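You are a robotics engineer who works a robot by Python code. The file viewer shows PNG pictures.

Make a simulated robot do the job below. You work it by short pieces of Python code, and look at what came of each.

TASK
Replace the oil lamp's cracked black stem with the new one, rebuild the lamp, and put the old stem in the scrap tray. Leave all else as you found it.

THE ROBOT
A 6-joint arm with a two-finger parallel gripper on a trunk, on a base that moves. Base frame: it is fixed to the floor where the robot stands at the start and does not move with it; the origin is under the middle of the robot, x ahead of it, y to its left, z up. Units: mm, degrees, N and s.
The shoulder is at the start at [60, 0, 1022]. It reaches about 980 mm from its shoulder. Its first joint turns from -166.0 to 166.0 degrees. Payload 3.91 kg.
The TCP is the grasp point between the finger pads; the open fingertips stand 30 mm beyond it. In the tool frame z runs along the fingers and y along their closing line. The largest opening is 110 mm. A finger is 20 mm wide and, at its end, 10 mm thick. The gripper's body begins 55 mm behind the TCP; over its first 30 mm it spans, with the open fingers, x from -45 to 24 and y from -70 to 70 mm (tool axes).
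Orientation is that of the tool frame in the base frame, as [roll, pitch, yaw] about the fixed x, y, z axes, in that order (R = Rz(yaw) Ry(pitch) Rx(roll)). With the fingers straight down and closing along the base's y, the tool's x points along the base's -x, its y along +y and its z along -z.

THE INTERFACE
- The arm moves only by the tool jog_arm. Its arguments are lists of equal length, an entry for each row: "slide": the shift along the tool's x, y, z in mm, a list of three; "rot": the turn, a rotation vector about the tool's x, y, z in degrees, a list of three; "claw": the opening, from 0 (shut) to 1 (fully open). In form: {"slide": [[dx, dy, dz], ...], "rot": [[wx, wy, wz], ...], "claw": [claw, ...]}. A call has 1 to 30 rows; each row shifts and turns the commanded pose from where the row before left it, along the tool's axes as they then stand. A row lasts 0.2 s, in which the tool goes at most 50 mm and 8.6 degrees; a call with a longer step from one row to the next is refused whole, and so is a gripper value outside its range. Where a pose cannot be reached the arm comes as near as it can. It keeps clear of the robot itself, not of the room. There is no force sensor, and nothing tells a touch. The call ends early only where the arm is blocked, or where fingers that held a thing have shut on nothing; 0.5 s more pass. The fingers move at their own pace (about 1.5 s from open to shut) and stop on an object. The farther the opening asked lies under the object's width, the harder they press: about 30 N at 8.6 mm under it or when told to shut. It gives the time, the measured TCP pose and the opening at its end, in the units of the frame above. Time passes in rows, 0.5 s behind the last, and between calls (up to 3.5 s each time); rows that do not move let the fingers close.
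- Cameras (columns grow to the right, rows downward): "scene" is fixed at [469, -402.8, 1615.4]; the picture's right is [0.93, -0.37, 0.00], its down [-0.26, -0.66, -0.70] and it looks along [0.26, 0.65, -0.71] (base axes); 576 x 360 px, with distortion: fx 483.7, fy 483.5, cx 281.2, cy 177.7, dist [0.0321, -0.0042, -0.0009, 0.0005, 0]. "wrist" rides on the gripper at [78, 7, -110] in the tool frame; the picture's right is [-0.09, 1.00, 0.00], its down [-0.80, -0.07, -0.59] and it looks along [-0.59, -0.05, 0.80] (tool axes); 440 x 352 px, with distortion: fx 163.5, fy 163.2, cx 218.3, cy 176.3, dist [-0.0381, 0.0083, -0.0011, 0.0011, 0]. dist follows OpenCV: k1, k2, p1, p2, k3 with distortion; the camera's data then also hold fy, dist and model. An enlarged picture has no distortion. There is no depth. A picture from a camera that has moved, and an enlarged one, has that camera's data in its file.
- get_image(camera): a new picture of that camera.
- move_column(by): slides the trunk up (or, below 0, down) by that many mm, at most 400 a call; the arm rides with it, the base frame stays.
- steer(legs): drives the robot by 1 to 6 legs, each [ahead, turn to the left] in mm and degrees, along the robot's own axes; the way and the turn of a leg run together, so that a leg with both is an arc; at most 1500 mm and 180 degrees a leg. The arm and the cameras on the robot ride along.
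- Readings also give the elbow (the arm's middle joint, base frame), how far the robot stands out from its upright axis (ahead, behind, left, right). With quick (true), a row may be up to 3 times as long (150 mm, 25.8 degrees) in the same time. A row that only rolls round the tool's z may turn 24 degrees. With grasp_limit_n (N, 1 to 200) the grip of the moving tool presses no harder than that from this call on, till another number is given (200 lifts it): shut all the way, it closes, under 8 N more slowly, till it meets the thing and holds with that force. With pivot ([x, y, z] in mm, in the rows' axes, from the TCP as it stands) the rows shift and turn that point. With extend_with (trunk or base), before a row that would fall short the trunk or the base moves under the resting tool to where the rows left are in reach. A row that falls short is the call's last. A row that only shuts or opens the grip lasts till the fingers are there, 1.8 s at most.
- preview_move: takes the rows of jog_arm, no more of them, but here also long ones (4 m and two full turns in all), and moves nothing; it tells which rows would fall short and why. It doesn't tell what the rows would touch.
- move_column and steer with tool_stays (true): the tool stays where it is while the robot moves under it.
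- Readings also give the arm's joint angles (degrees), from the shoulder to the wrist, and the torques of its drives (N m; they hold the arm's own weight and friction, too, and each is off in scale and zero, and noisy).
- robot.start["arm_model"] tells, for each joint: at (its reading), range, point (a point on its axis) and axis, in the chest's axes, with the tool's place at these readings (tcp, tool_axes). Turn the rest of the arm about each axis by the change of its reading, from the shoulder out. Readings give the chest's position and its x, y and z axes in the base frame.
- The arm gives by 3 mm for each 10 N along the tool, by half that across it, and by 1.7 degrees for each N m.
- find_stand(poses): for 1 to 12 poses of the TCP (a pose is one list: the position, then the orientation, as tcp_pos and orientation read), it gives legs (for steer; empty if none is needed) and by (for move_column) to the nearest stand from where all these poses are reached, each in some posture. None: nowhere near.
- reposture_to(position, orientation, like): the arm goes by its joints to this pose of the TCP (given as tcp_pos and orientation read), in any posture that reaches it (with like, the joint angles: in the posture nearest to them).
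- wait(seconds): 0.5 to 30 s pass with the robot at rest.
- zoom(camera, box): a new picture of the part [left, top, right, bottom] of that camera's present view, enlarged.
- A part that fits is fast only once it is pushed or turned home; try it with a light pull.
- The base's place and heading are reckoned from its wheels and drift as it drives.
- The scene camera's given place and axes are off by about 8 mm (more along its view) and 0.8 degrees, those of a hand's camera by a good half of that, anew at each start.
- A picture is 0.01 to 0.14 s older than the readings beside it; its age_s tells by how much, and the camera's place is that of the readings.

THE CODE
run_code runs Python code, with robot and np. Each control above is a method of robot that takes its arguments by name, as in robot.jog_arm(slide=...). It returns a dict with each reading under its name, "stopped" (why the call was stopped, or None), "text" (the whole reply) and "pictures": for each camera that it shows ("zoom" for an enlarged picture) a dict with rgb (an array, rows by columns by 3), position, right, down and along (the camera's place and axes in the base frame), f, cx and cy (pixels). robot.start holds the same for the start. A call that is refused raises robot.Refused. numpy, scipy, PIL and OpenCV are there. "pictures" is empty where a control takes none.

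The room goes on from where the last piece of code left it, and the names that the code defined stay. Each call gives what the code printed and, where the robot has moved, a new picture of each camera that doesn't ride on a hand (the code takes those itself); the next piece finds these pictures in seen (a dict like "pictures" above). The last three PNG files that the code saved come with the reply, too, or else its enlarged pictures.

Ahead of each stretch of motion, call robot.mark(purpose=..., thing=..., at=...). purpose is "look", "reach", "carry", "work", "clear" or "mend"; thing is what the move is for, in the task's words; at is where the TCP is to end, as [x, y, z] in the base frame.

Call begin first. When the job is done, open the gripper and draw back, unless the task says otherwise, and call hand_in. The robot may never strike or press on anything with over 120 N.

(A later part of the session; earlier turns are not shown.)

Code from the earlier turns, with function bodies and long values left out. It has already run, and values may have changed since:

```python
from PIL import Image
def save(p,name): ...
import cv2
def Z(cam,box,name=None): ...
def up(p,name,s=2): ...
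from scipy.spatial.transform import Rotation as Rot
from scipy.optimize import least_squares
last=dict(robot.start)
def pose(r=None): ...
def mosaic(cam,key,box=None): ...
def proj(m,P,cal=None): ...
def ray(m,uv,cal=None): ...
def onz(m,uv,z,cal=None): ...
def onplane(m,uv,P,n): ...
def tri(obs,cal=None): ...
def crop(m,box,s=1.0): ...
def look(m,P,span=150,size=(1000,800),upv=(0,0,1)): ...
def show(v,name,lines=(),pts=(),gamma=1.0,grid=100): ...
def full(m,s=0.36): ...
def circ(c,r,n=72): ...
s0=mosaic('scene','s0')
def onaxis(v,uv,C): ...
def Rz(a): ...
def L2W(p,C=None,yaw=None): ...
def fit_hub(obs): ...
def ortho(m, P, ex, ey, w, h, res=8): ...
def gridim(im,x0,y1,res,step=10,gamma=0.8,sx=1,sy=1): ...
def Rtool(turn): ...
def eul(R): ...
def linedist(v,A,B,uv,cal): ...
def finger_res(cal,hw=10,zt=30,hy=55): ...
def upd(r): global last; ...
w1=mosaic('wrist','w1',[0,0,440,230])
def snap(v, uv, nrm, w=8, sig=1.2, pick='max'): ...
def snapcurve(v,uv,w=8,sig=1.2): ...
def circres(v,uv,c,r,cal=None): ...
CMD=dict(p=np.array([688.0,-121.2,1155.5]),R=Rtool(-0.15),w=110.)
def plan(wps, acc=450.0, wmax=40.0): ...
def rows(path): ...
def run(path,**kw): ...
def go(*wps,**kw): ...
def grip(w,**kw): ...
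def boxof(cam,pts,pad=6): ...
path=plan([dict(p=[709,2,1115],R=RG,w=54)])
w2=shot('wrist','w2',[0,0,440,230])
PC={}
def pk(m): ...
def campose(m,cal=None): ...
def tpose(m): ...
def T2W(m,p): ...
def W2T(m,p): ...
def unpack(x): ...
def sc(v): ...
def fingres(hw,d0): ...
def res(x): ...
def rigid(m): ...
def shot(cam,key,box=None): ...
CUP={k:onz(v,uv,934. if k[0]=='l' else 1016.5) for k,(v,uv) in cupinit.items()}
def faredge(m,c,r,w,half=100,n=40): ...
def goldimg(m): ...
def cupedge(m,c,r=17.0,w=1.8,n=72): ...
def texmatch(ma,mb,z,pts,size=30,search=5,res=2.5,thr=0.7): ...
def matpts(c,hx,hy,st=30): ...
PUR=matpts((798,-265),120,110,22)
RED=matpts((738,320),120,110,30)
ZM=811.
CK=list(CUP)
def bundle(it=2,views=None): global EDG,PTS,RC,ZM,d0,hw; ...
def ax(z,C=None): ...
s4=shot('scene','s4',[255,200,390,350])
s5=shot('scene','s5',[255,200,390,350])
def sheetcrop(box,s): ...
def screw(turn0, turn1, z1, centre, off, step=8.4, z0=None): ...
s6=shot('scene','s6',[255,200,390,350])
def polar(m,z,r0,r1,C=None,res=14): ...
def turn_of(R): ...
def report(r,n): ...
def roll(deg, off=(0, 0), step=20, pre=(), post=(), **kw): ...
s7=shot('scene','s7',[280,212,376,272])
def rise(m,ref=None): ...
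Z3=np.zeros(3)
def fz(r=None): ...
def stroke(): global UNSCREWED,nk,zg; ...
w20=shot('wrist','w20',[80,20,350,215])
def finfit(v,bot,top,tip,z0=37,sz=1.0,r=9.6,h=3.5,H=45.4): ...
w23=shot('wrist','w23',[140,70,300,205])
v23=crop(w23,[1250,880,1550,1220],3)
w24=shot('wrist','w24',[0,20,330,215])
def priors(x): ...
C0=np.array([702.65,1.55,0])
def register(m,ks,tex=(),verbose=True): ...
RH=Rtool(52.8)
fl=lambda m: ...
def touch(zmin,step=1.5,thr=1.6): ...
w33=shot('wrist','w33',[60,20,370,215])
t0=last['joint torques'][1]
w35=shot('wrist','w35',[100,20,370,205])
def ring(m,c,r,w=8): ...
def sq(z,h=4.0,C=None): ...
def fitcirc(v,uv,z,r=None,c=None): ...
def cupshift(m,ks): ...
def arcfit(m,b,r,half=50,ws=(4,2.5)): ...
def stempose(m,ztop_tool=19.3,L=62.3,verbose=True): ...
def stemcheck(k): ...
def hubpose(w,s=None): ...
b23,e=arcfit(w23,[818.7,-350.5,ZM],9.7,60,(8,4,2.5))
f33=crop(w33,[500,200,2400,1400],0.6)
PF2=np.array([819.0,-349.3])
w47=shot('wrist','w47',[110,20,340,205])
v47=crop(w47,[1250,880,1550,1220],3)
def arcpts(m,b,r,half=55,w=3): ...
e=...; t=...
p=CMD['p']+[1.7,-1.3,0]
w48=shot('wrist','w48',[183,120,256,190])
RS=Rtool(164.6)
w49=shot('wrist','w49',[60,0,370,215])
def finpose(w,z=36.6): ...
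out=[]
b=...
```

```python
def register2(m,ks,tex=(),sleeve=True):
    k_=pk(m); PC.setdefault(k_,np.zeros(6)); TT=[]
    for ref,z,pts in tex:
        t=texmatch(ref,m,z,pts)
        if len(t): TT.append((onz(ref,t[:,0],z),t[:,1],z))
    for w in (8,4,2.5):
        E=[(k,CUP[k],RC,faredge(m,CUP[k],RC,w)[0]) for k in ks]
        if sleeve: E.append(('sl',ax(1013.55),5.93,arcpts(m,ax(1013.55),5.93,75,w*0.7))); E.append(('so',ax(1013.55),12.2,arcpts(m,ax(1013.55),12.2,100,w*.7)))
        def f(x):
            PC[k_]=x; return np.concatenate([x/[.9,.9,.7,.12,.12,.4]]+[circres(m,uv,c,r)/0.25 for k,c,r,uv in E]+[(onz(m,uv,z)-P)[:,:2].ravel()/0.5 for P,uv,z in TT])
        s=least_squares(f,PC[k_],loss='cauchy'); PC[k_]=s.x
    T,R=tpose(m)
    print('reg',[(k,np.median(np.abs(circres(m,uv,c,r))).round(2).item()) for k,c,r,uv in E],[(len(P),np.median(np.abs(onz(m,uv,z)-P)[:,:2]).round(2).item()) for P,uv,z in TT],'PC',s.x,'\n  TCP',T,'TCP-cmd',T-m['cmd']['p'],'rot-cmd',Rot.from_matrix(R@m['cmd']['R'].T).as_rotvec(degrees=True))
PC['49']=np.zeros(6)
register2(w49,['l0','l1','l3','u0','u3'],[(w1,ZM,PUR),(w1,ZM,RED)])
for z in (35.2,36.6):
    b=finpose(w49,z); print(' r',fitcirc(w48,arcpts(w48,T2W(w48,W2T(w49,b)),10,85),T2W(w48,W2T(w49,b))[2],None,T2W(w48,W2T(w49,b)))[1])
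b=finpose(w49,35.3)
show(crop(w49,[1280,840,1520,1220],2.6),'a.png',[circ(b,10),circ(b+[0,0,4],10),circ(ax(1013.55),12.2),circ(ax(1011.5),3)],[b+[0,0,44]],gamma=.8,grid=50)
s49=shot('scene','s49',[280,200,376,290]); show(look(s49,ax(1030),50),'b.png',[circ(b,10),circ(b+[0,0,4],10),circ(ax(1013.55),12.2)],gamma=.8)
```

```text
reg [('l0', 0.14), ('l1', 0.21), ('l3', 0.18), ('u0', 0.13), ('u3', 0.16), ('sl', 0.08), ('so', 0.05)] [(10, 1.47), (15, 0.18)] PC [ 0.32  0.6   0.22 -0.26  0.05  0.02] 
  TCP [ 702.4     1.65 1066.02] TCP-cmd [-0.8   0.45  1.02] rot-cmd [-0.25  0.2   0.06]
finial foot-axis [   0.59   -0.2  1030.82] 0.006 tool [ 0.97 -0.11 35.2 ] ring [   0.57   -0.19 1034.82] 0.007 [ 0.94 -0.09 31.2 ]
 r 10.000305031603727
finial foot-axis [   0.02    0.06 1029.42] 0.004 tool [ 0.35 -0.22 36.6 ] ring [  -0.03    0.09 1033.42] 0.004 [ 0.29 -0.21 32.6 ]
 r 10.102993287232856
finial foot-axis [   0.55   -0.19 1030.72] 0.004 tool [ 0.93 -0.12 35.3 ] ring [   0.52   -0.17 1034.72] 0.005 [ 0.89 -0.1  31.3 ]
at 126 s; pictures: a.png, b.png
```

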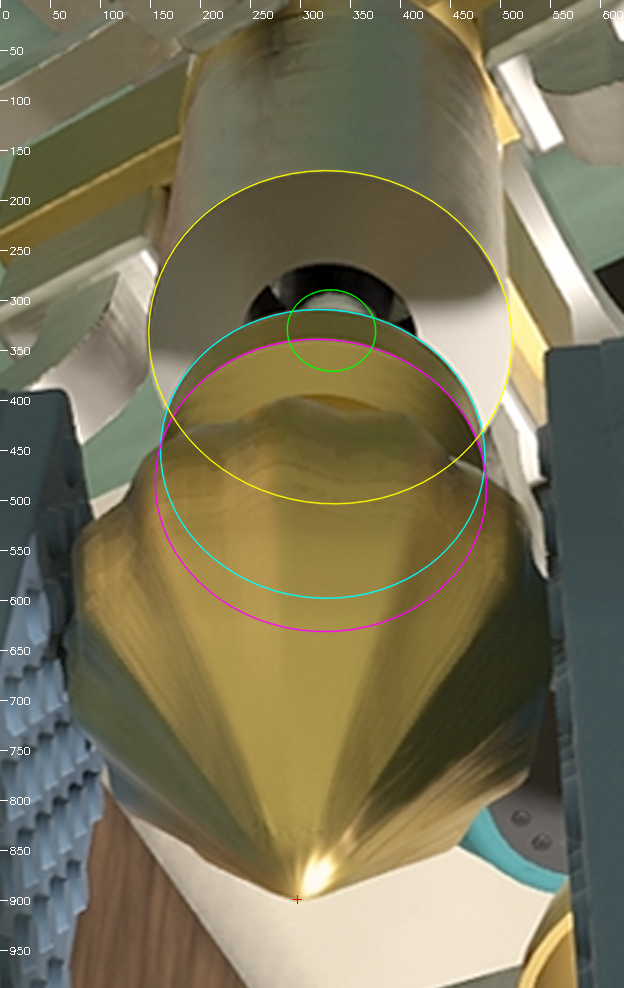

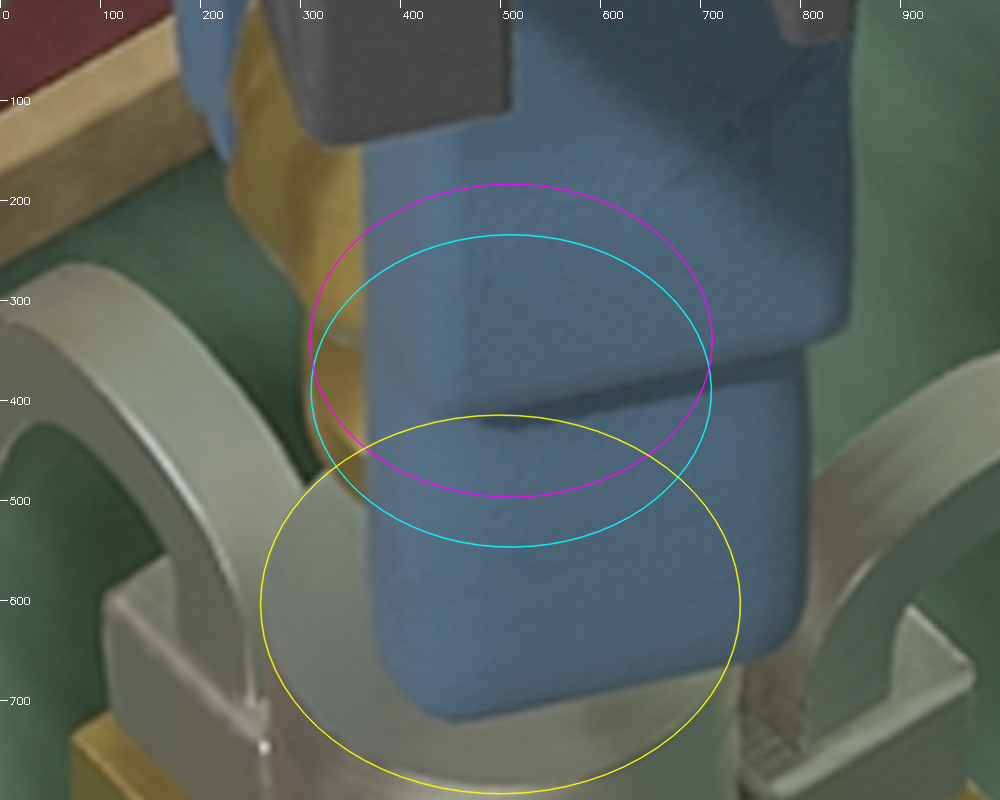

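```python
go(dict(p=[702.8,1.2,1056],v=15)); print('pull',fz())
if fz()>-3.5:
    go(dict(p=[702.8,1.2,1051],v=12)); print('pull',fz())
w50=shot('wrist','w50',[100,0,340,205]); PC['50']=PC['49'].copy(); register2(w50,['l0','l1','l3','u0','u3']); b=finpose(w50,35.6)
show(crop(w50,[1280,840,1520,1220],2.2),'a.png',[circ(b,10),circ(b+[0,0,4],10),circ(ax(1013.55),12.2)],[b+[0,0,44]],gamma=.8,grid=50)
```

```text
t 127.3 rows 4 cmd [ 702.8    1.2 1056. ] err [-1.3 -0.4  0.8] [0.03 0.1  0.  ] open 25.9 stopped None 
   q [-0.1, -3.1, 0.0, 124.7, 0.0, 58.4, -164.7] tau [0.04, -8.49, 0.1, -8.04, -0.05, -0.2, 0.06]
pull 0.2294993857493859
t 128.1 rows 3 cmd [ 702.8    1.2 1051. ] err [-1.8  0.2  2.1] [-0.04  0.22  0.  ] open 25.9 stopped None 
   q [-0.2, -2.7, 0.0, 125.0, 0.0, 57.9, -164.7] tau [0.11, -7.57, 0.2, -7.5, -0.32, -0.85, 0.06]
pull -3.344210687960687
tcp by camera - cmd [-0.46  0.86  2.57]
reg [('l0', 0.06), ('l1', 0.09), ('l3', 0.15), ('u0', 0.1), ('u3', 0.14), ('sl', 0.09), ('so', 0.1)] [] PC [ 0.7  -0.26  0.99 -0.06  0.28 -0.03] 
  TCP [ 702.37    1.46 1054.32] TCP-cmd [-0.43  0.26  3.32] rot-cmd [-0.11  0.51 -0.04]
finial foot-axis [   0.18   -0.29 1018.72] 0.006 tool [ 0.79 -0.08 35.59] ring [   0.2    -0.25 1022.72] 0.009 [ 0.76 -0.1  31.59]
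at 128 s; pictures: scene, a.png
```

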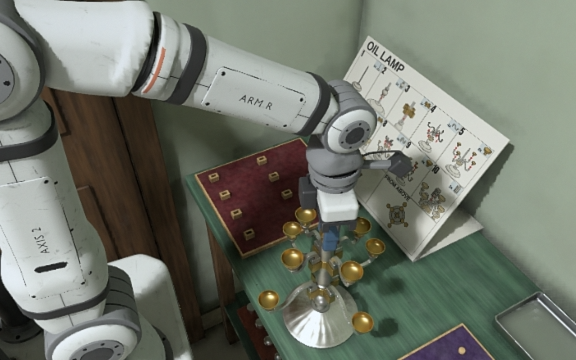

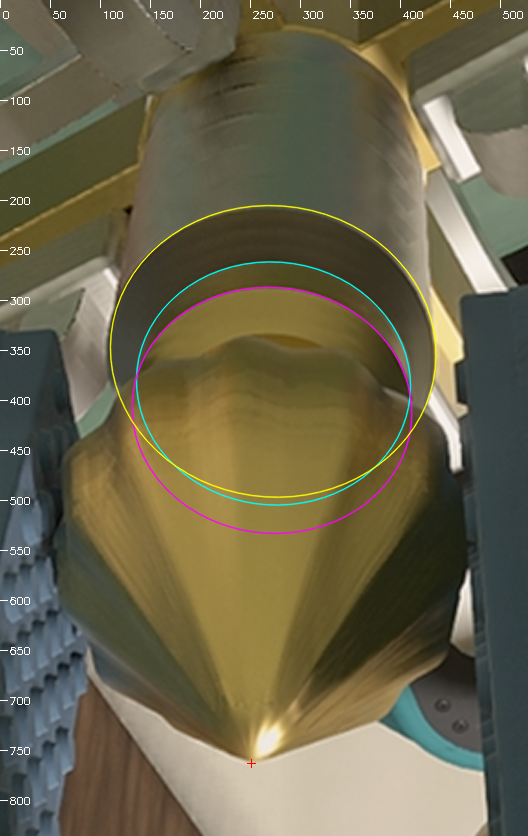

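```python
robot.mark(purpose='work',thing="oil lamp's finial",at=[702.7,1.5,1050])
roll(-330,(0.6,0),step=20,pre=[(np.array([-0.3,0,-1.0]),0)]); print('pull',fz()); SCREWED=330
s51=shot('scene','s51',[280,212,376,272]); print('rise',rise(s51))
w51=shot('wrist','w51',[170,90,260,200])
Image.fromarray(np.hstack([show(look(s51,ax(1030),36,(480,640)),None,gamma=.8,grid=50),show(crop(w51,[1200,800,1600,1280],4/3),None,gamma=.8)])).save('b.png')
```

```text
t 132.1 rows 18 cmd [ 702.5     0.89 1050.  ] -165.4 err [-1.4   0.01  1.1 ] [-0.27  0.24  0.2 ] open 25.9 stopped None 
   q [-0.3, -2.6, 0.0, 125.0, -0.2, 57.8, 165.4] tau [-0.28, -7.12, 0.1, -7.16, 0.15, -1.04, 0.1]
pull -4.892199017199016
rise (3.01, 0.08, 0.94)
tcp by camera - cmd [-0.95  0.    3.44]
at 132 s; pictures: scene, b.png
```

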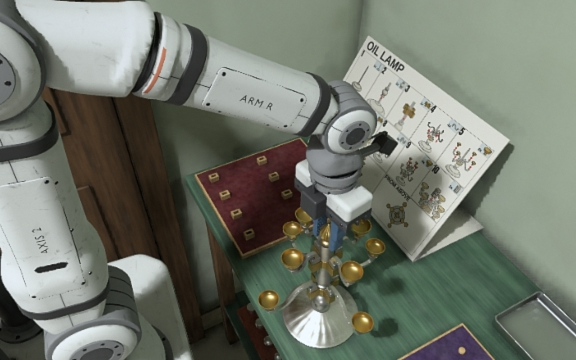

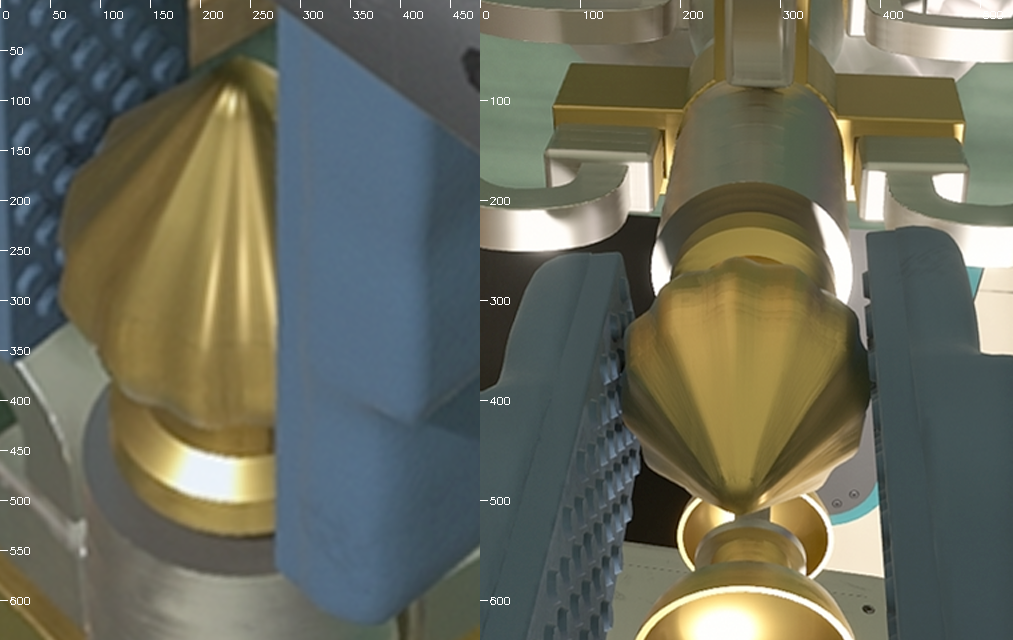

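```python
nk=52; gap=3.01
def stroke_in(deg=330,step=23.9):
    global nk,gap,SCREWED
    z=1049.6+gap
    roll(330,(0,0),step=23.9,pre=[(np.array([702.6,1.1,z])-CMD['p'],37),(Z3,37)],post=[(Z3,37),(Z3,0)])
    roll(-deg,(0,0),step=step,pre=[(np.array([0,0,-1.8]),0)]); SCREWED+=deg
    s=shot('scene',f's{nk}',[280,212,376,272]); nk+=1; g=rise(s); print('SCREWED',SCREWED,'rise',g,'pull',fz()); return s,g
for i in range(3):
    s,g=stroke_in()
    if abs(gap-0.87-g[0])>0.3 or abs(last['joint torques'][6])>0.25: print('unexpected'); break
    gap=g[0]
w=shot('wrist',f'w{nk}',[170,90,260,200]); nk+=1
Image.fromarray(np.hstack([show(look(s,ax(1030),36,(480,640)),None,gamma=.8,grid=50),show(crop(w,[1200,800,1600,1280],4/3),None,gamma=.8)])).save('b.png')
```

```text
t 136.5 rows 18 cmd [ 702.6     1.1  1052.61] 164.6 err [-0.8  -0.6  -1.51] [-0.05 -0.19  0.2 ] open 26.2 stopped None 
   q [-0.2, -2.8, 0.0, 125.2, 0.0, 57.5, -164.7] tau [0.37, -8.54, 0.08, -7.83, -0.12, -0.09, 0.03]
t 140.0 rows 15 cmd [ 702.6     1.1  1050.81] -165.4 err [0.2  0.2  1.59] [ 0.15 -0.17 -0.1 ] open 26.3 stopped None 
   q [-0.2, -2.7, 0.0, 125.3, 0.1, 57.2, 165.4] tau [0.19, -7.4, 0.01, -6.81, -0.04, -0.27, 0.05]
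SCREWED 660 rise (2.05, 0.15, 0.95) pull -3.146498771498771
t 144.6 rows 18 cmd [ 702.6     1.1  1051.65] 164.6 err [-1.7   0.4  -0.35] [-0.17  0.15  0.  ] open 26.2 stopped None 
   q [-0.5, -2.8, 0.0, 125.3, -0.3, 57.7, -164.2] tau [-0.62, -8.67, 0.15, -7.6, 0.34, -0.38, 0.11]
t 148.0 rows 15 cmd [ 702.6     1.1  1049.85] -165.4 err [-1.9  -0.9   1.05] [-0.22  0.05  0.3 ] open 26.2 stopped None 
   q [-0.3, -2.7, 0.0, 125.4, -0.3, 57.4, 165.3] tau [-0.03, -7.56, 0.1, -8.44, 0.12, -1.05, 0.06]
SCREWED 990 rise (1.16, 0.15, 0.96) pull -2.5611179361179364
t 152.4 rows 18 cmd [ 702.6     1.1  1050.76] 164.6 err [-0.3  -0.1   0.54] [-0.07  0.12  0.1 ] open 26.2 stopped None 
   q [-0.2, -2.6, 0.0, 125.1, -0.1, 57.6, -164.7] tau [0.42, -8.63, 0.06, -7.78, 0.07, -0.17, 0.04]
t 155.9 rows 15 cmd [ 702.6     1.1  1048.96] -165.4 err [-0.8  -1.2   1.34] [-0.1  -0.03 -0.  ] open 26.2 stopped None 
   q [-0.3, -2.5, 0.0, 125.3, -0.2, 57.3, 165.4] tau [-0.08, -6.4, 0.22, -6.34, -0.04, -0.37, 0.04]
SCREWED 1320 rise (0.21, 0.08, 0.98) pull -5.438574938574938
tcp by camera - cmd [-0.92  0.74  2.13]
at 156 s; pictures: scene, b.png
```

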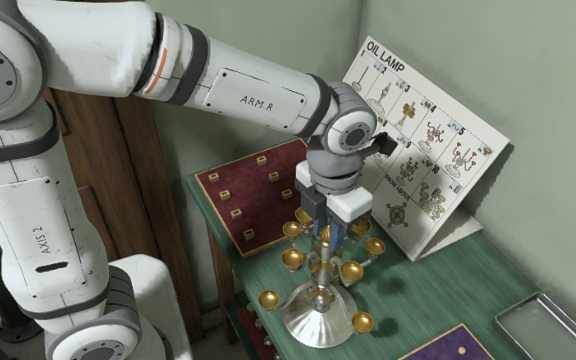

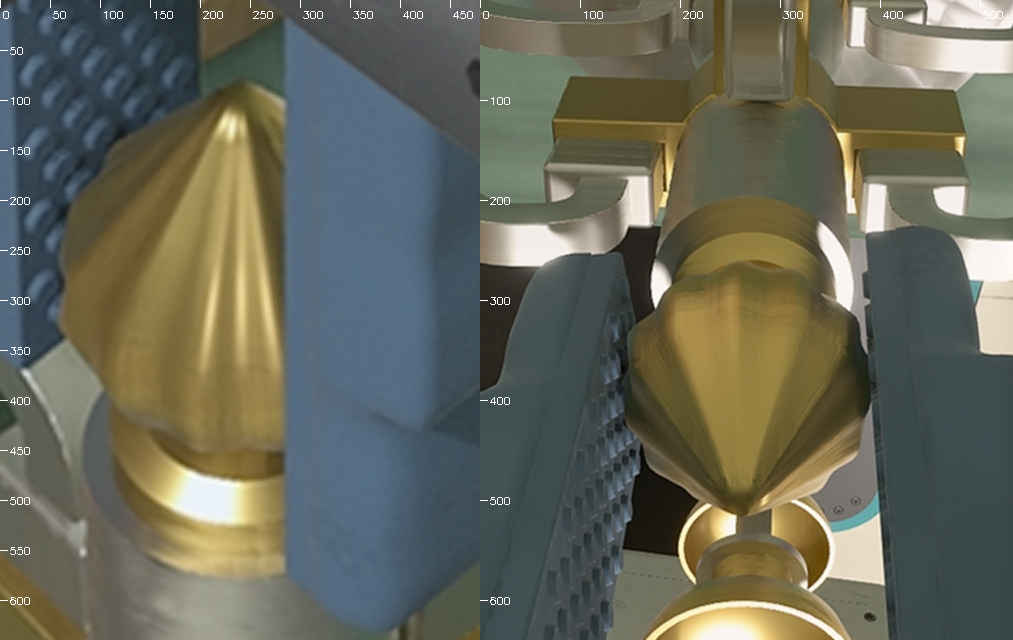

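```python
roll(180,(0,0),step=23.9,pre=[(np.array([702.6,1.1,1049.8])-CMD['p'],37),(Z3,37)],post=[(Z3,37),(Z3,0)])
w60=shot('wrist','w60',[183,120,256,190])
roll(-90,(0,0),step=12,pre=[(np.array([0,0,-0.8]),0)]); tot=90
while abs(last['joint torques'][6]-0.05)<0.15 and tot<135:
    roll(-15,(0,0),step=8); tot+=15
print('total',tot)
s61=shot('scene','s61',[255,200,390,350]); print(rise(s61),cupshift(s61,CK))
w61=shot('wrist','w61',[170,90,260,200])
Image.fromarray(np.hstack([show(look(s61,ax(1030),36,(480,640)),None,gamma=.8,grid=50)]+[show(crop(w,[1280,900,1520,1220],2),None,gamma=.8) for w in (w60,w61)])).save('b.png')
```

```text
t 159.1 rows 12 cmd [ 702.6    1.1 1049.8] 14.6 err [-1.3 -1.1 -0.1] [0.1  0.03 0.3 ] open 26.2 stopped None 
   q [-0.2, -2.5, 0.0, 125.4, 0.1, 57.1, -15.0] tau [0.17, -8.29, 0.14, -8.19, 0.05, -0.04, 0.12]
tcp by camera - cmd [ 0.39 -0.32  0.03]
t 161.4 rows 9 cmd [ 702.6    1.1 1049. ] -75.4 err [-1.6 -1.4  0.5] [-0.1  -0.03 -0.2 ] open 26.2 stopped None 
   q [-0.3, -2.6, 0.0, 125.5, -0.1, 57.0, 75.7] tau [-0.21, -7.79, 0.18, -6.14, 0.22, 0.3, 0.05]
t 162.1 rows 2 cmd [ 702.6    1.1 1049. ] -90.4 err [-1.6 -1.4  0.5] [-0.1  0.   0.1] open 26.2 stopped None 
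   q [-0.2, -2.6, 0.0, 125.5, -0.1, 57.1, 90.3] tau [-0.07, -8.46, 0.02, -7.73, 0.05, -0.1, 0.1]
t 162.8 rows 2 cmd [ 702.6    1.1 1049. ] -105.4 err [-1.7 -1.4  0.4] [-0.12 -0.07  0.2 ] open 26.2 stopped None 
   q [-0.3, -2.6, 0.0, 125.5, -0.2, 57.1, 105.3] tau [-0.11, -8.72, -0.05, -6.84, 0.22, 0.32, 0.11]
t 163.5 rows 2 cmd [ 702.6    1.1 1049. ] -120.4 err [-1.8 -1.3  0.4] [-0.17  0.1   0.4 ] open 26.2 stopped None 
   q [-0.3, -2.5, 0.0, 125.4, -0.2, 57.1, 120.2] tau [0.41, -8.19, 0.07, -7.51, 0.12, -0.15, 0.17]
total 135
(-0.13, 0.23, 0.98) {'l2': array([ 0.18, -0.17]), 'l3': array([0.05, 0.06]), 'l0': array([0.15, 0.07]), 'u2': array([ 0.26, -0.04]), 'u3': array([0.6 , 0.06]), 'u0': array([0.36, 0.31])}
tcp by camera - cmd [-2.33 -1.    0.66]
at 163 s; pictures: scene, b.png
```

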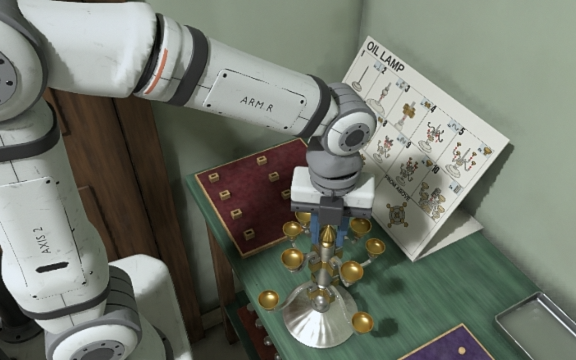

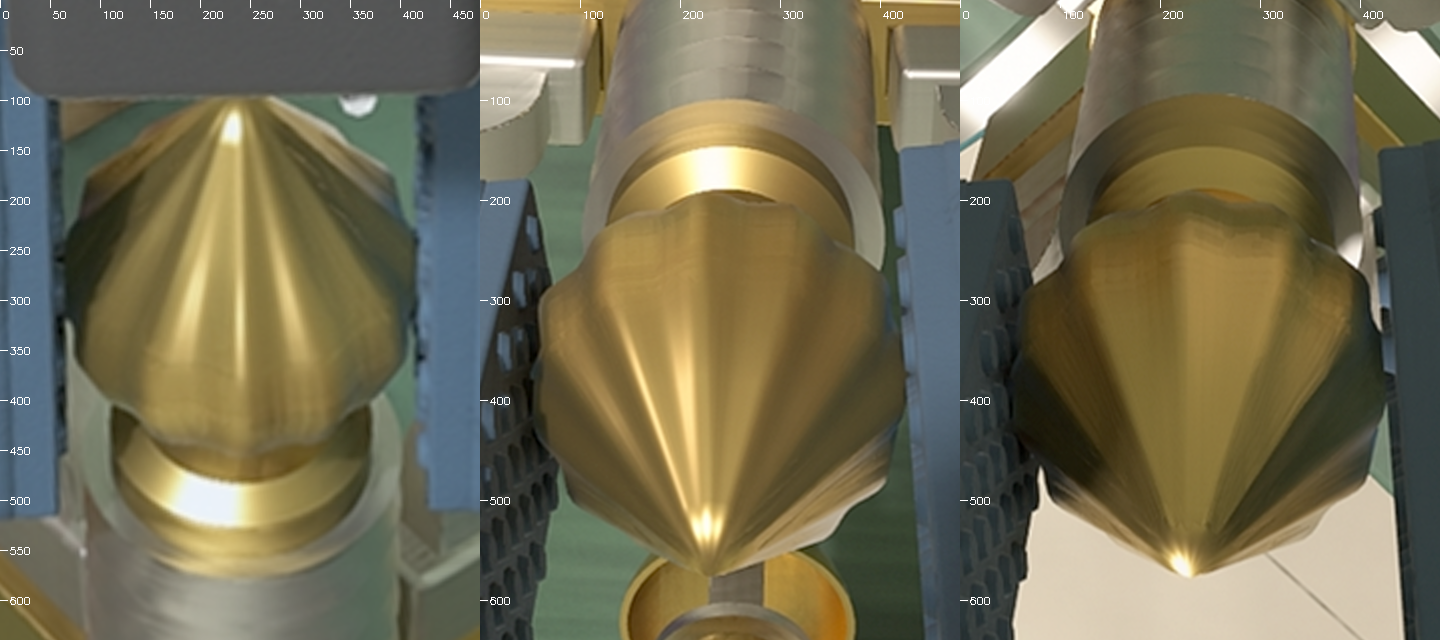

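```python
for i in range(3):
    roll(-10,(0,0),step=5); tot+=10
    if last['joint torques'][6]>0.3: break
print('total',tot)
s62=shot('scene','s62',[255,200,390,350]); print(rise(s62),cupshift(s62,CK))
w62=shot('wrist','w62',[170,90,260,200])
Image.fromarray(np.hstack([show(look(s62,ax(1030),36,(480,640)),None,gamma=.8,grid=50)]+[show(crop(w,[1280,900,1520,1220],2),None,gamma=.8) for w in (w61,w62)])).save('b.png')
```

```text
t 164.7 rows 2 cmd [ 702.6    1.1 1049. ] -130.4 err [-1.8 -1.3  0.4] [-0.06 -0.08  0.3 ] open 26.2 stopped None 
   q [-0.3, -2.6, 0.0, 125.4, -0.2, 57.2, 130.2] tau [0.12, -10.86, 0.04, -9.72, 0.02, -0.34, 0.2]
t 165.5 rows 2 cmd [ 702.6    1.1 1049. ] -140.4 err [-1.8 -1.3  0.3] [-0.2   0.09  0.5 ] open 26.2 stopped None 
   q [-0.3, -2.5, 0.0, 125.4, -0.2, 57.2, 140.0] tau [-0.65, -9.63, 0.0, -9.7, 0.56, -0.5, 0.35]
total 155
(-0.13, 0.23, 0.98) {'l2': array([ 0.17, -0.13]), 'l3': array([0.04, 0.07]), 'l0': array([ 0.16, -0.01]), 'u2': array([0.28, 0.01]), 'u3': array([0.59, 0.07]), 'u0': array([0.34, 0.21])}
tcp by camera - cmd [-0.08 -0.28  1.41]
at 165 s; pictures: scene, b.png
```

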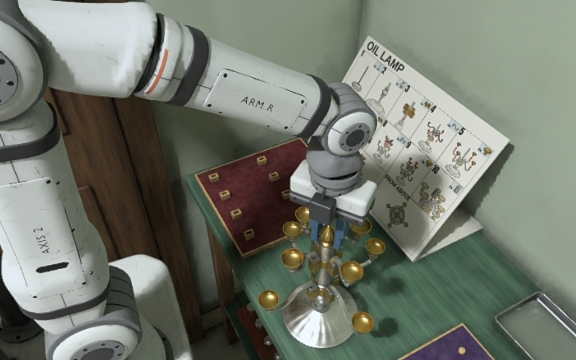

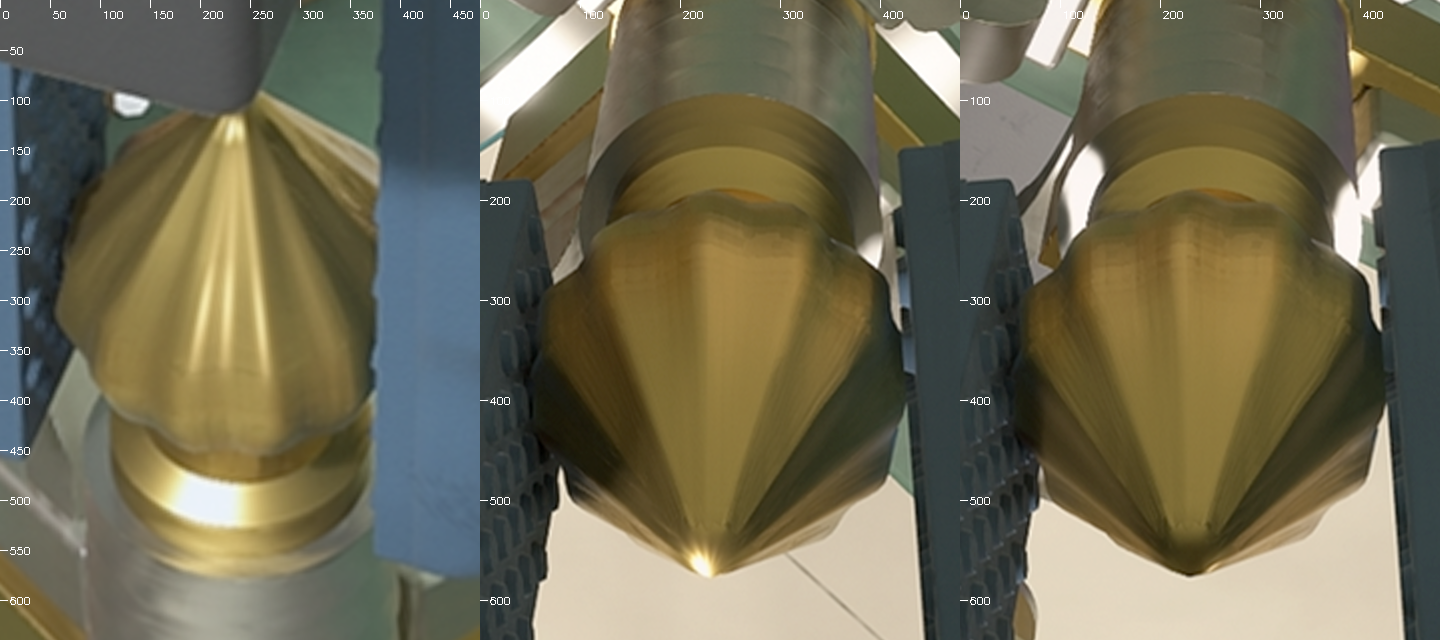

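```python
def subshift(ma,mb,P,box,span=36):
    x0,y0,x1,y1=box
    def g(m):
        a=look(m,P,span,(480,640))['rgb'].astype(np.float32); a=np.log(a+10); a=cv2.GaussianBlur(a,(0,0),1.5)
        return np.sqrt((cv2.Sobel(a,-1,1,0)**2+cv2.Sobel(a,-1,0,1)**2).sum(2))
    a=g(ma)[y0:y1,x0:x1]; b=g(mb)[y0-10:y1+10,x0-10:x1+10]
    c=cv2.matchTemplate(b,a,cv2.TM_CCOEFF_NORMED); j,i=np.unravel_index(c.argmax(),c.shape); j=min(max(j,1),19); i=min(max(i,1),19)
    di=(c[j,i-1]-c[j,i+1])/2/(c[j,i-1]+c[j,i+1]-2*c[j,i]); dj=(c[j-1,i]-c[j+1,i])/2/(c[j-1,i]+c[j+1,i]-2*c[j,i]); k=480/span
    return np.array([(i+di-10)/k,-(j+dj-10)/k/0.625,c.max()])
for m in (s5,s6,s7,s61,s62):
    print(m['key'],'finial',subshift(s4,m,ax(1030),(130,470,340,535)),'low hub',subshift(s4,m,ax(885),(40,300,440,520),70) if m is not s7 else None,'base collar',subshift(s4,m,ax(835),(60,330,420,520),50) if m is not s7 else None)
```

```text
s5 finial [-0. -0.  1.] low hub [0.   0.01 1.  ] base collar [0. 0. 1.]
s6 finial [0.02 0.08 0.92] low hub [0.02 0.03 0.99] base collar [0.01 0.01 1.  ]
s7 finial [0.1  0.42 0.96] low hub None base collar None
s61 finial [ 0.1  -0.14  0.98] low hub [ 0.12 -0.11  0.79] base collar [ 0.1  -0.14  0.99]
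s62 finial [ 0.1  -0.15  0.97] low hub [ 0.12 -0.1   0.8 ] base collar [ 0.1  -0.13  0.99]
at 165 s; pictures: none, as the robot has not moved
```

```python
run([(CMD['p']+[0,0,3],CMD['R'],0)]); print('pull',fz())
s63=shot('scene','s63',[280,212,376,272]); print(rise(s63))
ims=[]
for z in (801,826):
    ims.append(np.hstack([gridim(ortho(m,[1050,-190,z],[0,-1,0],[1,0,0],240,200,2),70,1150,2,20,sx=-1) for m in (s0,w2,w24)]))
Image.fromarray(np.vstack(ims)).save('a.png')
```

```text
t 165.8 rows 1 cmd [ 702.6    1.1 1052. ] err [-1.8 -1.3 -2.7] [-0.2   0.09  0.4 ] open 26.2 stopped None 
   q [-0.3, -2.6, 0.0, 125.4, -0.2, 57.3, 140.1] tau [0.55, -12.68, -0.22, -11.88, 0.25, -0.09, 0.24]
pull 11.630528255528258
(-0.19, 0.23, 0.98)
at 166 s; pictures: scene, a.png
```

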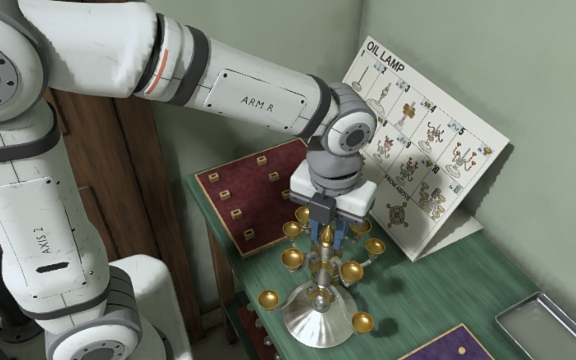

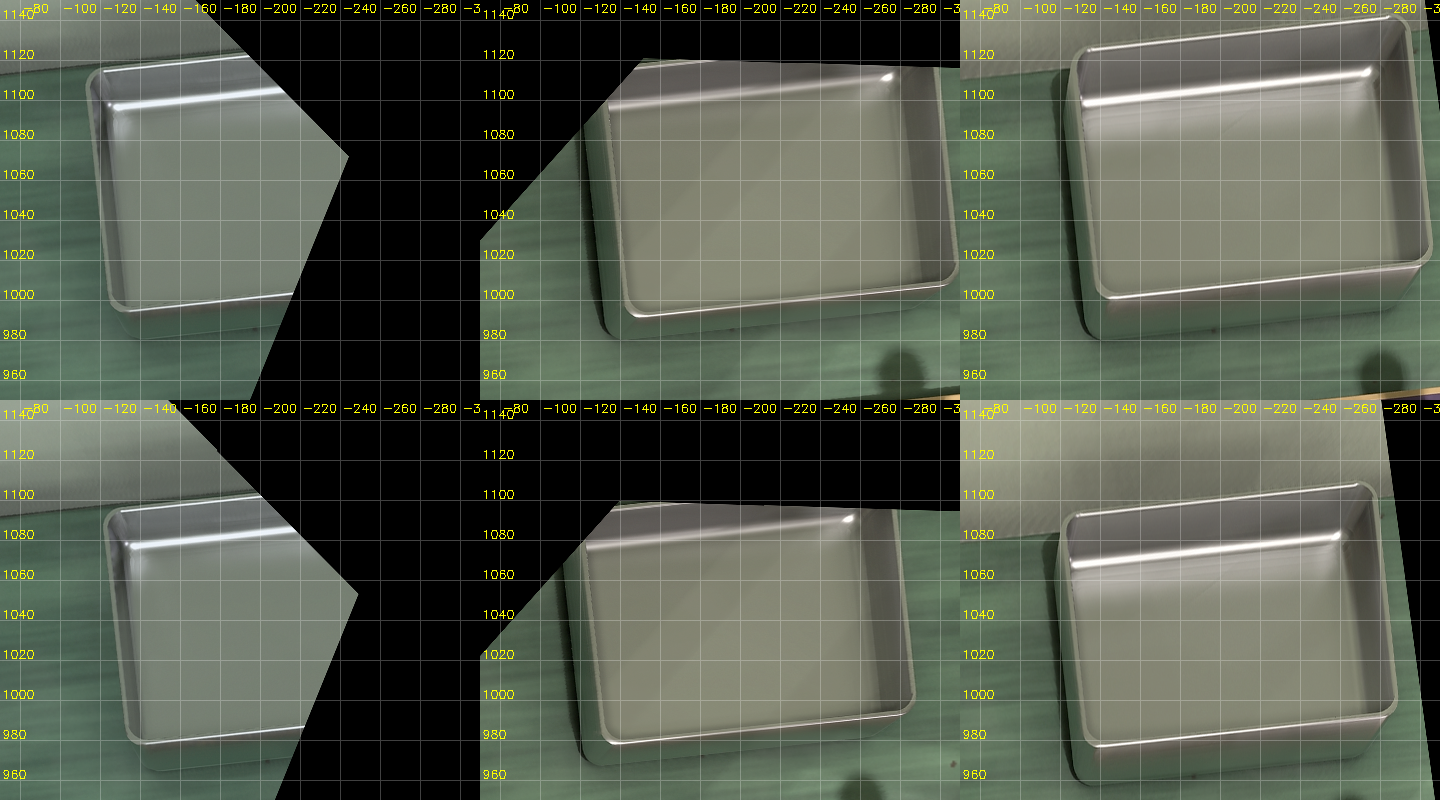

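```python
robot.mark(purpose='clear',thing="oil lamp's finial",at=[702.6,1.1,1110])
p=CMD['p']-[0,0,2.5]
run([(p,CMD['R'],0),(p,CMD['R'],40)])
RT=Rtool(-10); PO2=np.array([885.8,-346.6])
robot.mark(purpose='reach',thing="cracked black stem",at=[885,-347,893])
go(dict(p=p+[0,0,35],v=110),dict(p=p+[0,0,68],R=Rtool(-132),v=170,b=25),dict(p=[*PO2,1060],R=Rtool(-40),v=230,b=100),dict(p=[*PO2,925],R=RT,w=38,v=200),dict(p=[*PO2,893],v=65))
w64=shot('wrist','w64',[110,20,340,205]); register(w64,[],[(w35,ZM,matpts((850,-330),70,60,10)),(w1,ZM,matpts((850,-330),70,60,14))])
c,r_,e=ring(w64,[885.1,-347.1,873.5],5.95,14); print(c,r_,e,W2T(w64,c))
show(crop(w64,[800,200,2200,1400],0.6),'a.png',[circ(c,5.95)],gamma=.8)
```

```text
t 167.1 rows 2 cmd [ 702.6    1.1 1049.5] err [-0.4  1.   0.6] [-0.13  0.15 -0.2 ] open 40.5 stopped None 
   q [-0.4, -2.5, 0.0, 125.2, -0.2, 57.4, 140.8] tau [0.29, -8.23, 0.05, -7.55, -0.03, -0.15, 0.03]
t 172.0 rows 22 cmd [ 885.8 -346.6  893. ] err [-0.4 -1.5  0.3] [-0.31 -0.05 -0.  ] open 37.9 stopped None 
   q [32.8, 45.3, 0.0, 79.2, -0.2, 55.3, -22.9] tau [0.38, -23.94, 0.09, -7.92, -0.08, -0.2, 0.04]
tcp by camera - cmd [-1.12 -1.25  0.63]
reg [] [(15, 0.03), (21, 0.04)] PC [ 0.69  0.28 -0.31 -0.   -0.02 -0.08] 
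  TCP [ 885.73 -347.7   893.16] TCP-cmd [-0.07 -1.1   0.16] rot-cmd [-0.31 -0.11 -0.06] tips-axis [ 183.13 -349.41  863.16]
[ 885.01 -347.33  873.5 ] 5.953786472472712 0.00756599084571441 [ 0.83  0.33 19.66]
at 172 s; pictures: scene, a.png
```

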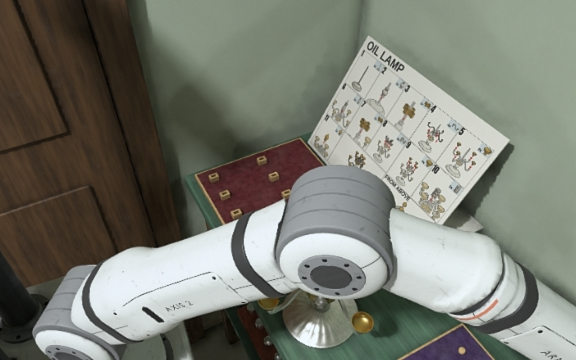

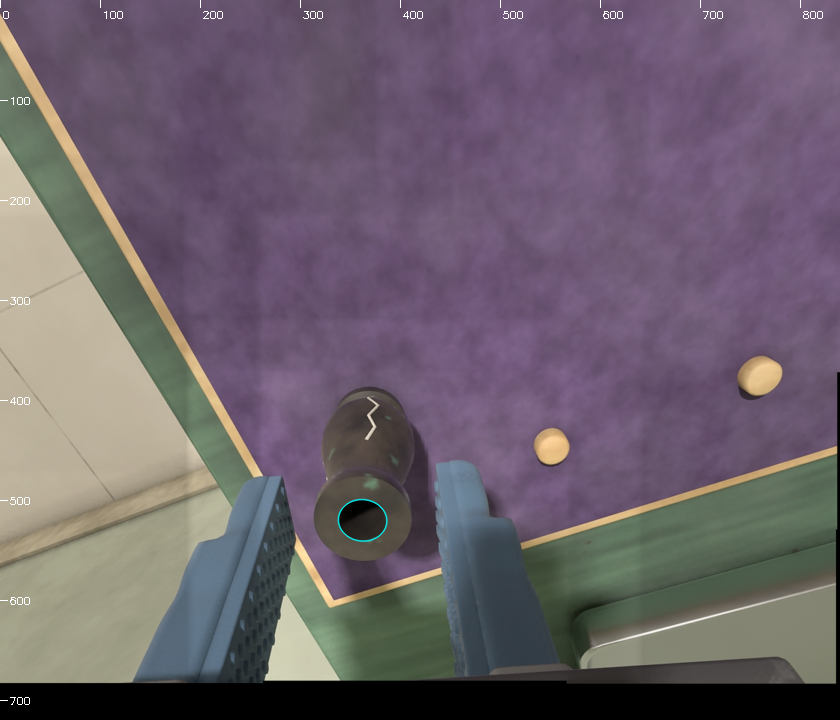

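```python
grip(0,grasp_limit_n=25); assert 22<last['opening']<25.5
PT=np.array([1026.,-205]); p=CMD['p']
path=plan([dict(p=p+[0,0,50],v=120,b=32),dict(p=[*PT,940],R=Rtool(0),v=180,b=25),dict(p=[*PT,900],v=110),dict(p=[*PT,887.5],v=30)])
t=robot.preview_move(**rows(path))['text']; print(t); assert 'every row is in reach' in t
robot.mark(purpose='carry',thing="cracked black stem",at=[1026,-205,884])
run(path); t0=last['joint torques'][1]
go(dict(p=[*PT,883],v=12))
if last['joint torques'][1]-t0<1.5: touch(877,1.5,1.5)
w65=shot('wrist','w65',[110,20,340,205]); show(crop(w65,[800,200,2200,1400],0.6),'a.png',gamma=.8)
```

```text
t 173.1 rows 1 cmd [ 885.8 -346.6  893. ] err [-0.1 -2.  -0.1] [ 0.06 -0.21  0.  ] open 21.9 stopped None 
   q [33.0, 45.5, 0.0, 79.0, 0.2, 55.4, -23.3] tau [0.05, -23.7, 0.13, -7.36, 0.12, -0.07, 0.02]
Traceback (most recent call last):
  File "code77", line 1, in <module>
    grip(0,grasp_limit_n=25); assert 22<last['opening']<25.5
                                     ^^^^^^^^^^^^^^^^^^^^^^^
AssertionError
at 173 s; pictures: scene
```

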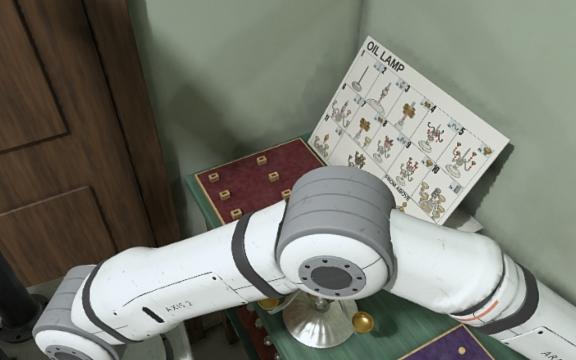

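```python
w65=shot('wrist','w65',[170,90,260,200]); PC['65']=PC['64'].copy(); stempose(w65,19.5)
Image.fromarray(np.hstack([show(crop(m,[1250,780,1550,1200],2),None,gamma=.7) for m in (w64,w65)])).save('a.png')
```

```text
tcp by camera - cmd [ 1.53 -1.27  0.6 ]
w65 r 5.973 12.082 top-axis [ 183.45 -349.41  873.44] tool [ 1.18 -0.13 19.49] foot-axis [ 184.76 -349.53  811.14] tool [ 0.14 -0.11 81.8 ] 0.007
at 173 s; pictures: a.png
```

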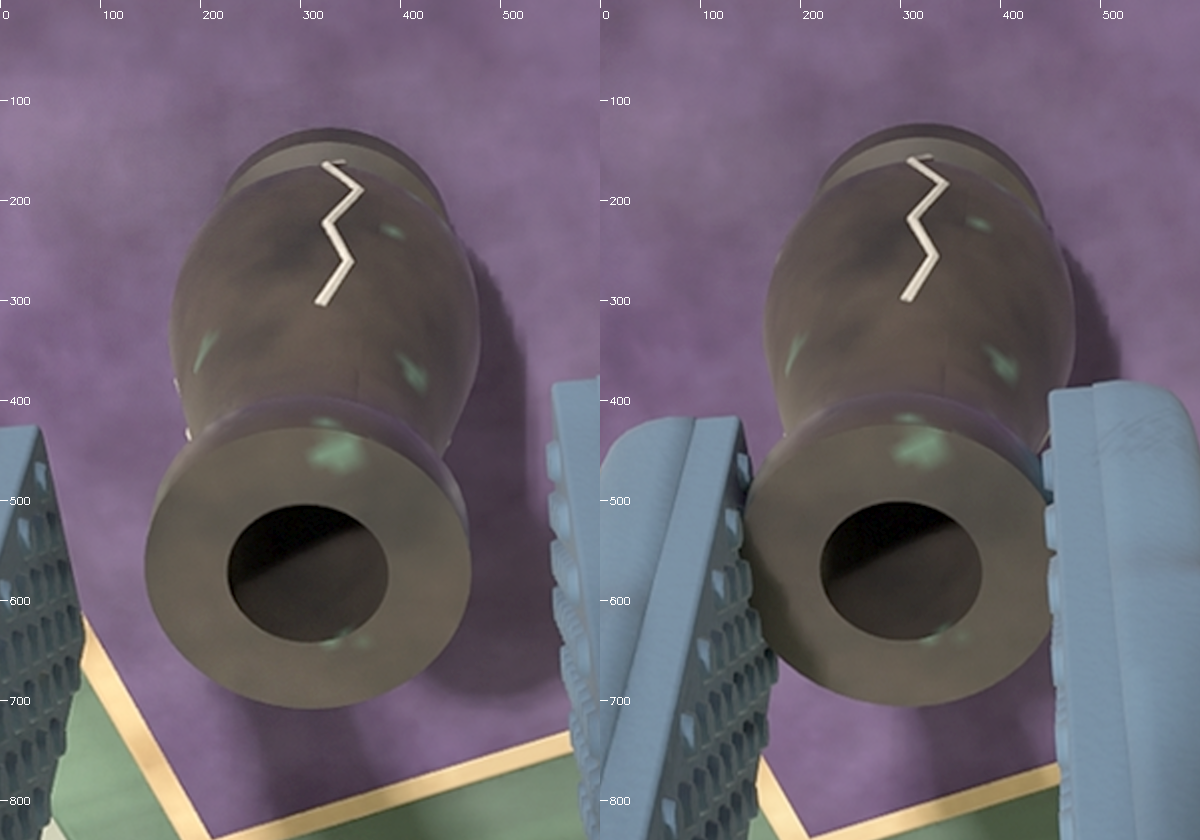

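```python
PT=np.array([1026.,-205]); p=CMD['p']
path=plan([dict(p=p+[0,0,50],v=120,b=32),dict(p=[*PT,940],R=Rtool(0),v=180,b=25),dict(p=[*PT,900],v=110),dict(p=[*PT,887.5],v=30)])
t=robot.preview_move(**rows(path))['text']; print(t); assert 'every row is in reach' in t
robot.mark(purpose='carry',thing="cracked black stem",at=[1026,-205,884])
run(path); t0=last['joint torques'][1]
go(dict(p=[*PT,883],v=12))
if last['joint torques'][1]-t0<1.5: touch(877,1.5,1.5)
w66=shot('wrist','w66',[110,20,340,205]); show(crop(w66,[800,200,2200,1400],0.6),'a.png',gamma=.8); stempose(w66,19.5);
```

```text
every row is in reach
t 176.2 rows 13 cmd [1026.  -205.   887.5] err [-1.5 -2.3 -0.8] [-0.1  0.3 -0.3] open 21.9 stopped None 
   q [16.8, 56.3, 0.0, 58.3, -0.2, 65.6, -16.7] tau [0.02, -27.37, 0.02, -8.92, -0.06, -0.11, 0.03]
t 176.8 rows 2 cmd [1026. -205.  883.] err [-0.7 -1.4  1. ] [-0.2 -0.1 -0.3] open 21.9 stopped None 
   q [16.8, 56.4, 0.0, 58.6, -0.2, 64.9, -16.7] tau [-0.2, -24.02, 0.07, -6.58, -0.08, -0.02, 0.09]
tcp by camera - cmd [-0.8  -2.34  1.85]
w66 r 5.957 12.055 top-axis [ 321.42 -208.63  864.93] tool [ 1.19 -0.15 19.5 ] foot-axis [ 322.6  -208.72  802.63] tool [ 0.03 -0.04 81.8 ] 0.047
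at 177 s; pictures: scene, a.png
```

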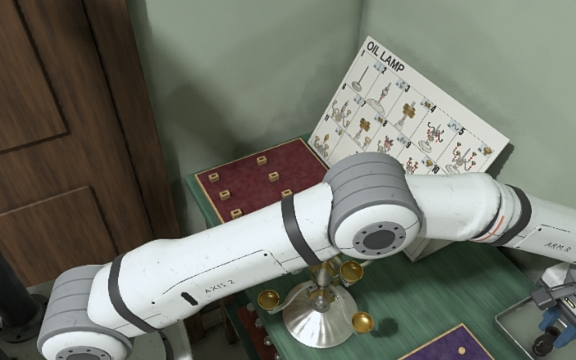

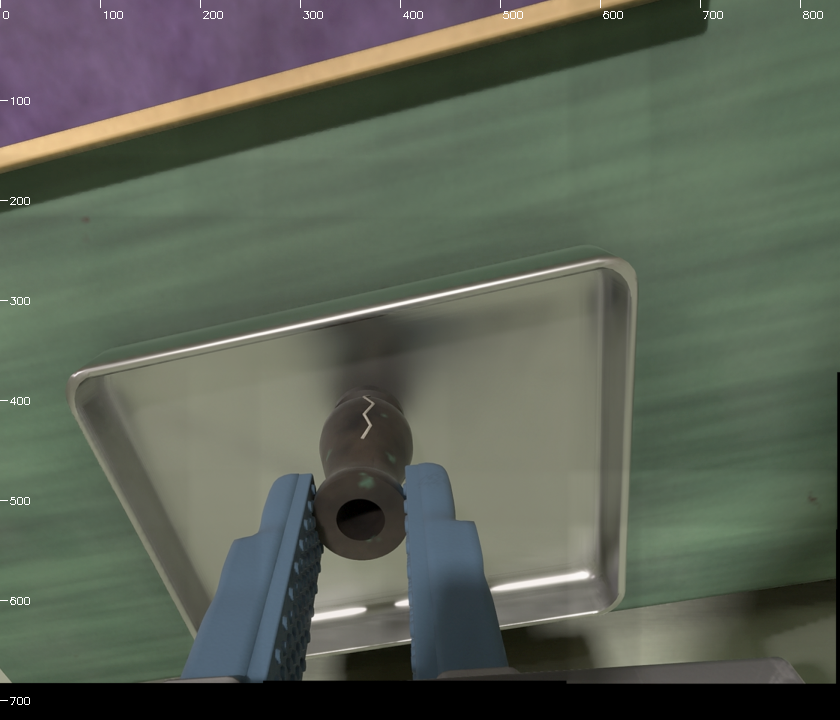

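```python
robot.mark(purpose='clear',thing="cracked black stem",at=[860,-160,1120])
grip(45)
go(dict(p=[*PT,915],v=100),dict(p=[*PT,955],w=70,v=180,b=35),dict(p=[860,-160,1120],w=110,v=220))
s67=shot('scene','s67',[180,20,576,360]); w67=shot('wrist','w67',[60,0,440,215])
print(cupshift(s67,CK),rise(s67))
Image.fromarray(np.hstack([show(look(m,ax(940),270,(720,800)),None,gamma=.8) for m in (s0,s67)])).save('a.png')
Image.fromarray(np.hstack([show(crop(m,[1200,200,3560,2220],0.3),None) for m in (s0,s67)])).save('b.png')
show(crop(w67,[450,50,2850,1400],0.55),'c.png',gamma=.8)
```

```text
t 177.6 rows 1 cmd [1026. -205.  883.] err [ 0.1 -0.9 -2.8] [-0.3 -0.   0.1] open 44.9 stopped None 
   q [16.7, 56.4, 0.0, 59.1, -0.3, 64.4, -17.1] tau [0.62, -27.02, -0.19, -8.05, -0.02, -0.06, 0.01]
t 180.2 rows 11 cmd [ 860. -160. 1120.] err [ 3.4 -2.2 -1.6] [-0.2  0.3  0.2] open 108.7 stopped None 
   q [17.3, 19.6, 0.0, 85.9, -0.1, 74.7, -17.7] tau [0.05, -16.81, -0.07, -8.71, -0.08, -0.01, 0.04]
tcp by camera - cmd [ 1.89 -0.16 -1.19]
{'l2': array([0.11, 0.02]), 'l3': array([-0.  ,  0.02]), 'l0': array([ 0.12, -0.  ]), 'u2': array([0.27, 0.13]), 'u3': array([0.59, 0.1 ]), 'u0': array([0.41, 0.44])} (-0.15, 0.15, 0.98)
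at 180 s; pictures: scene, a.png, b.png, c.png
```

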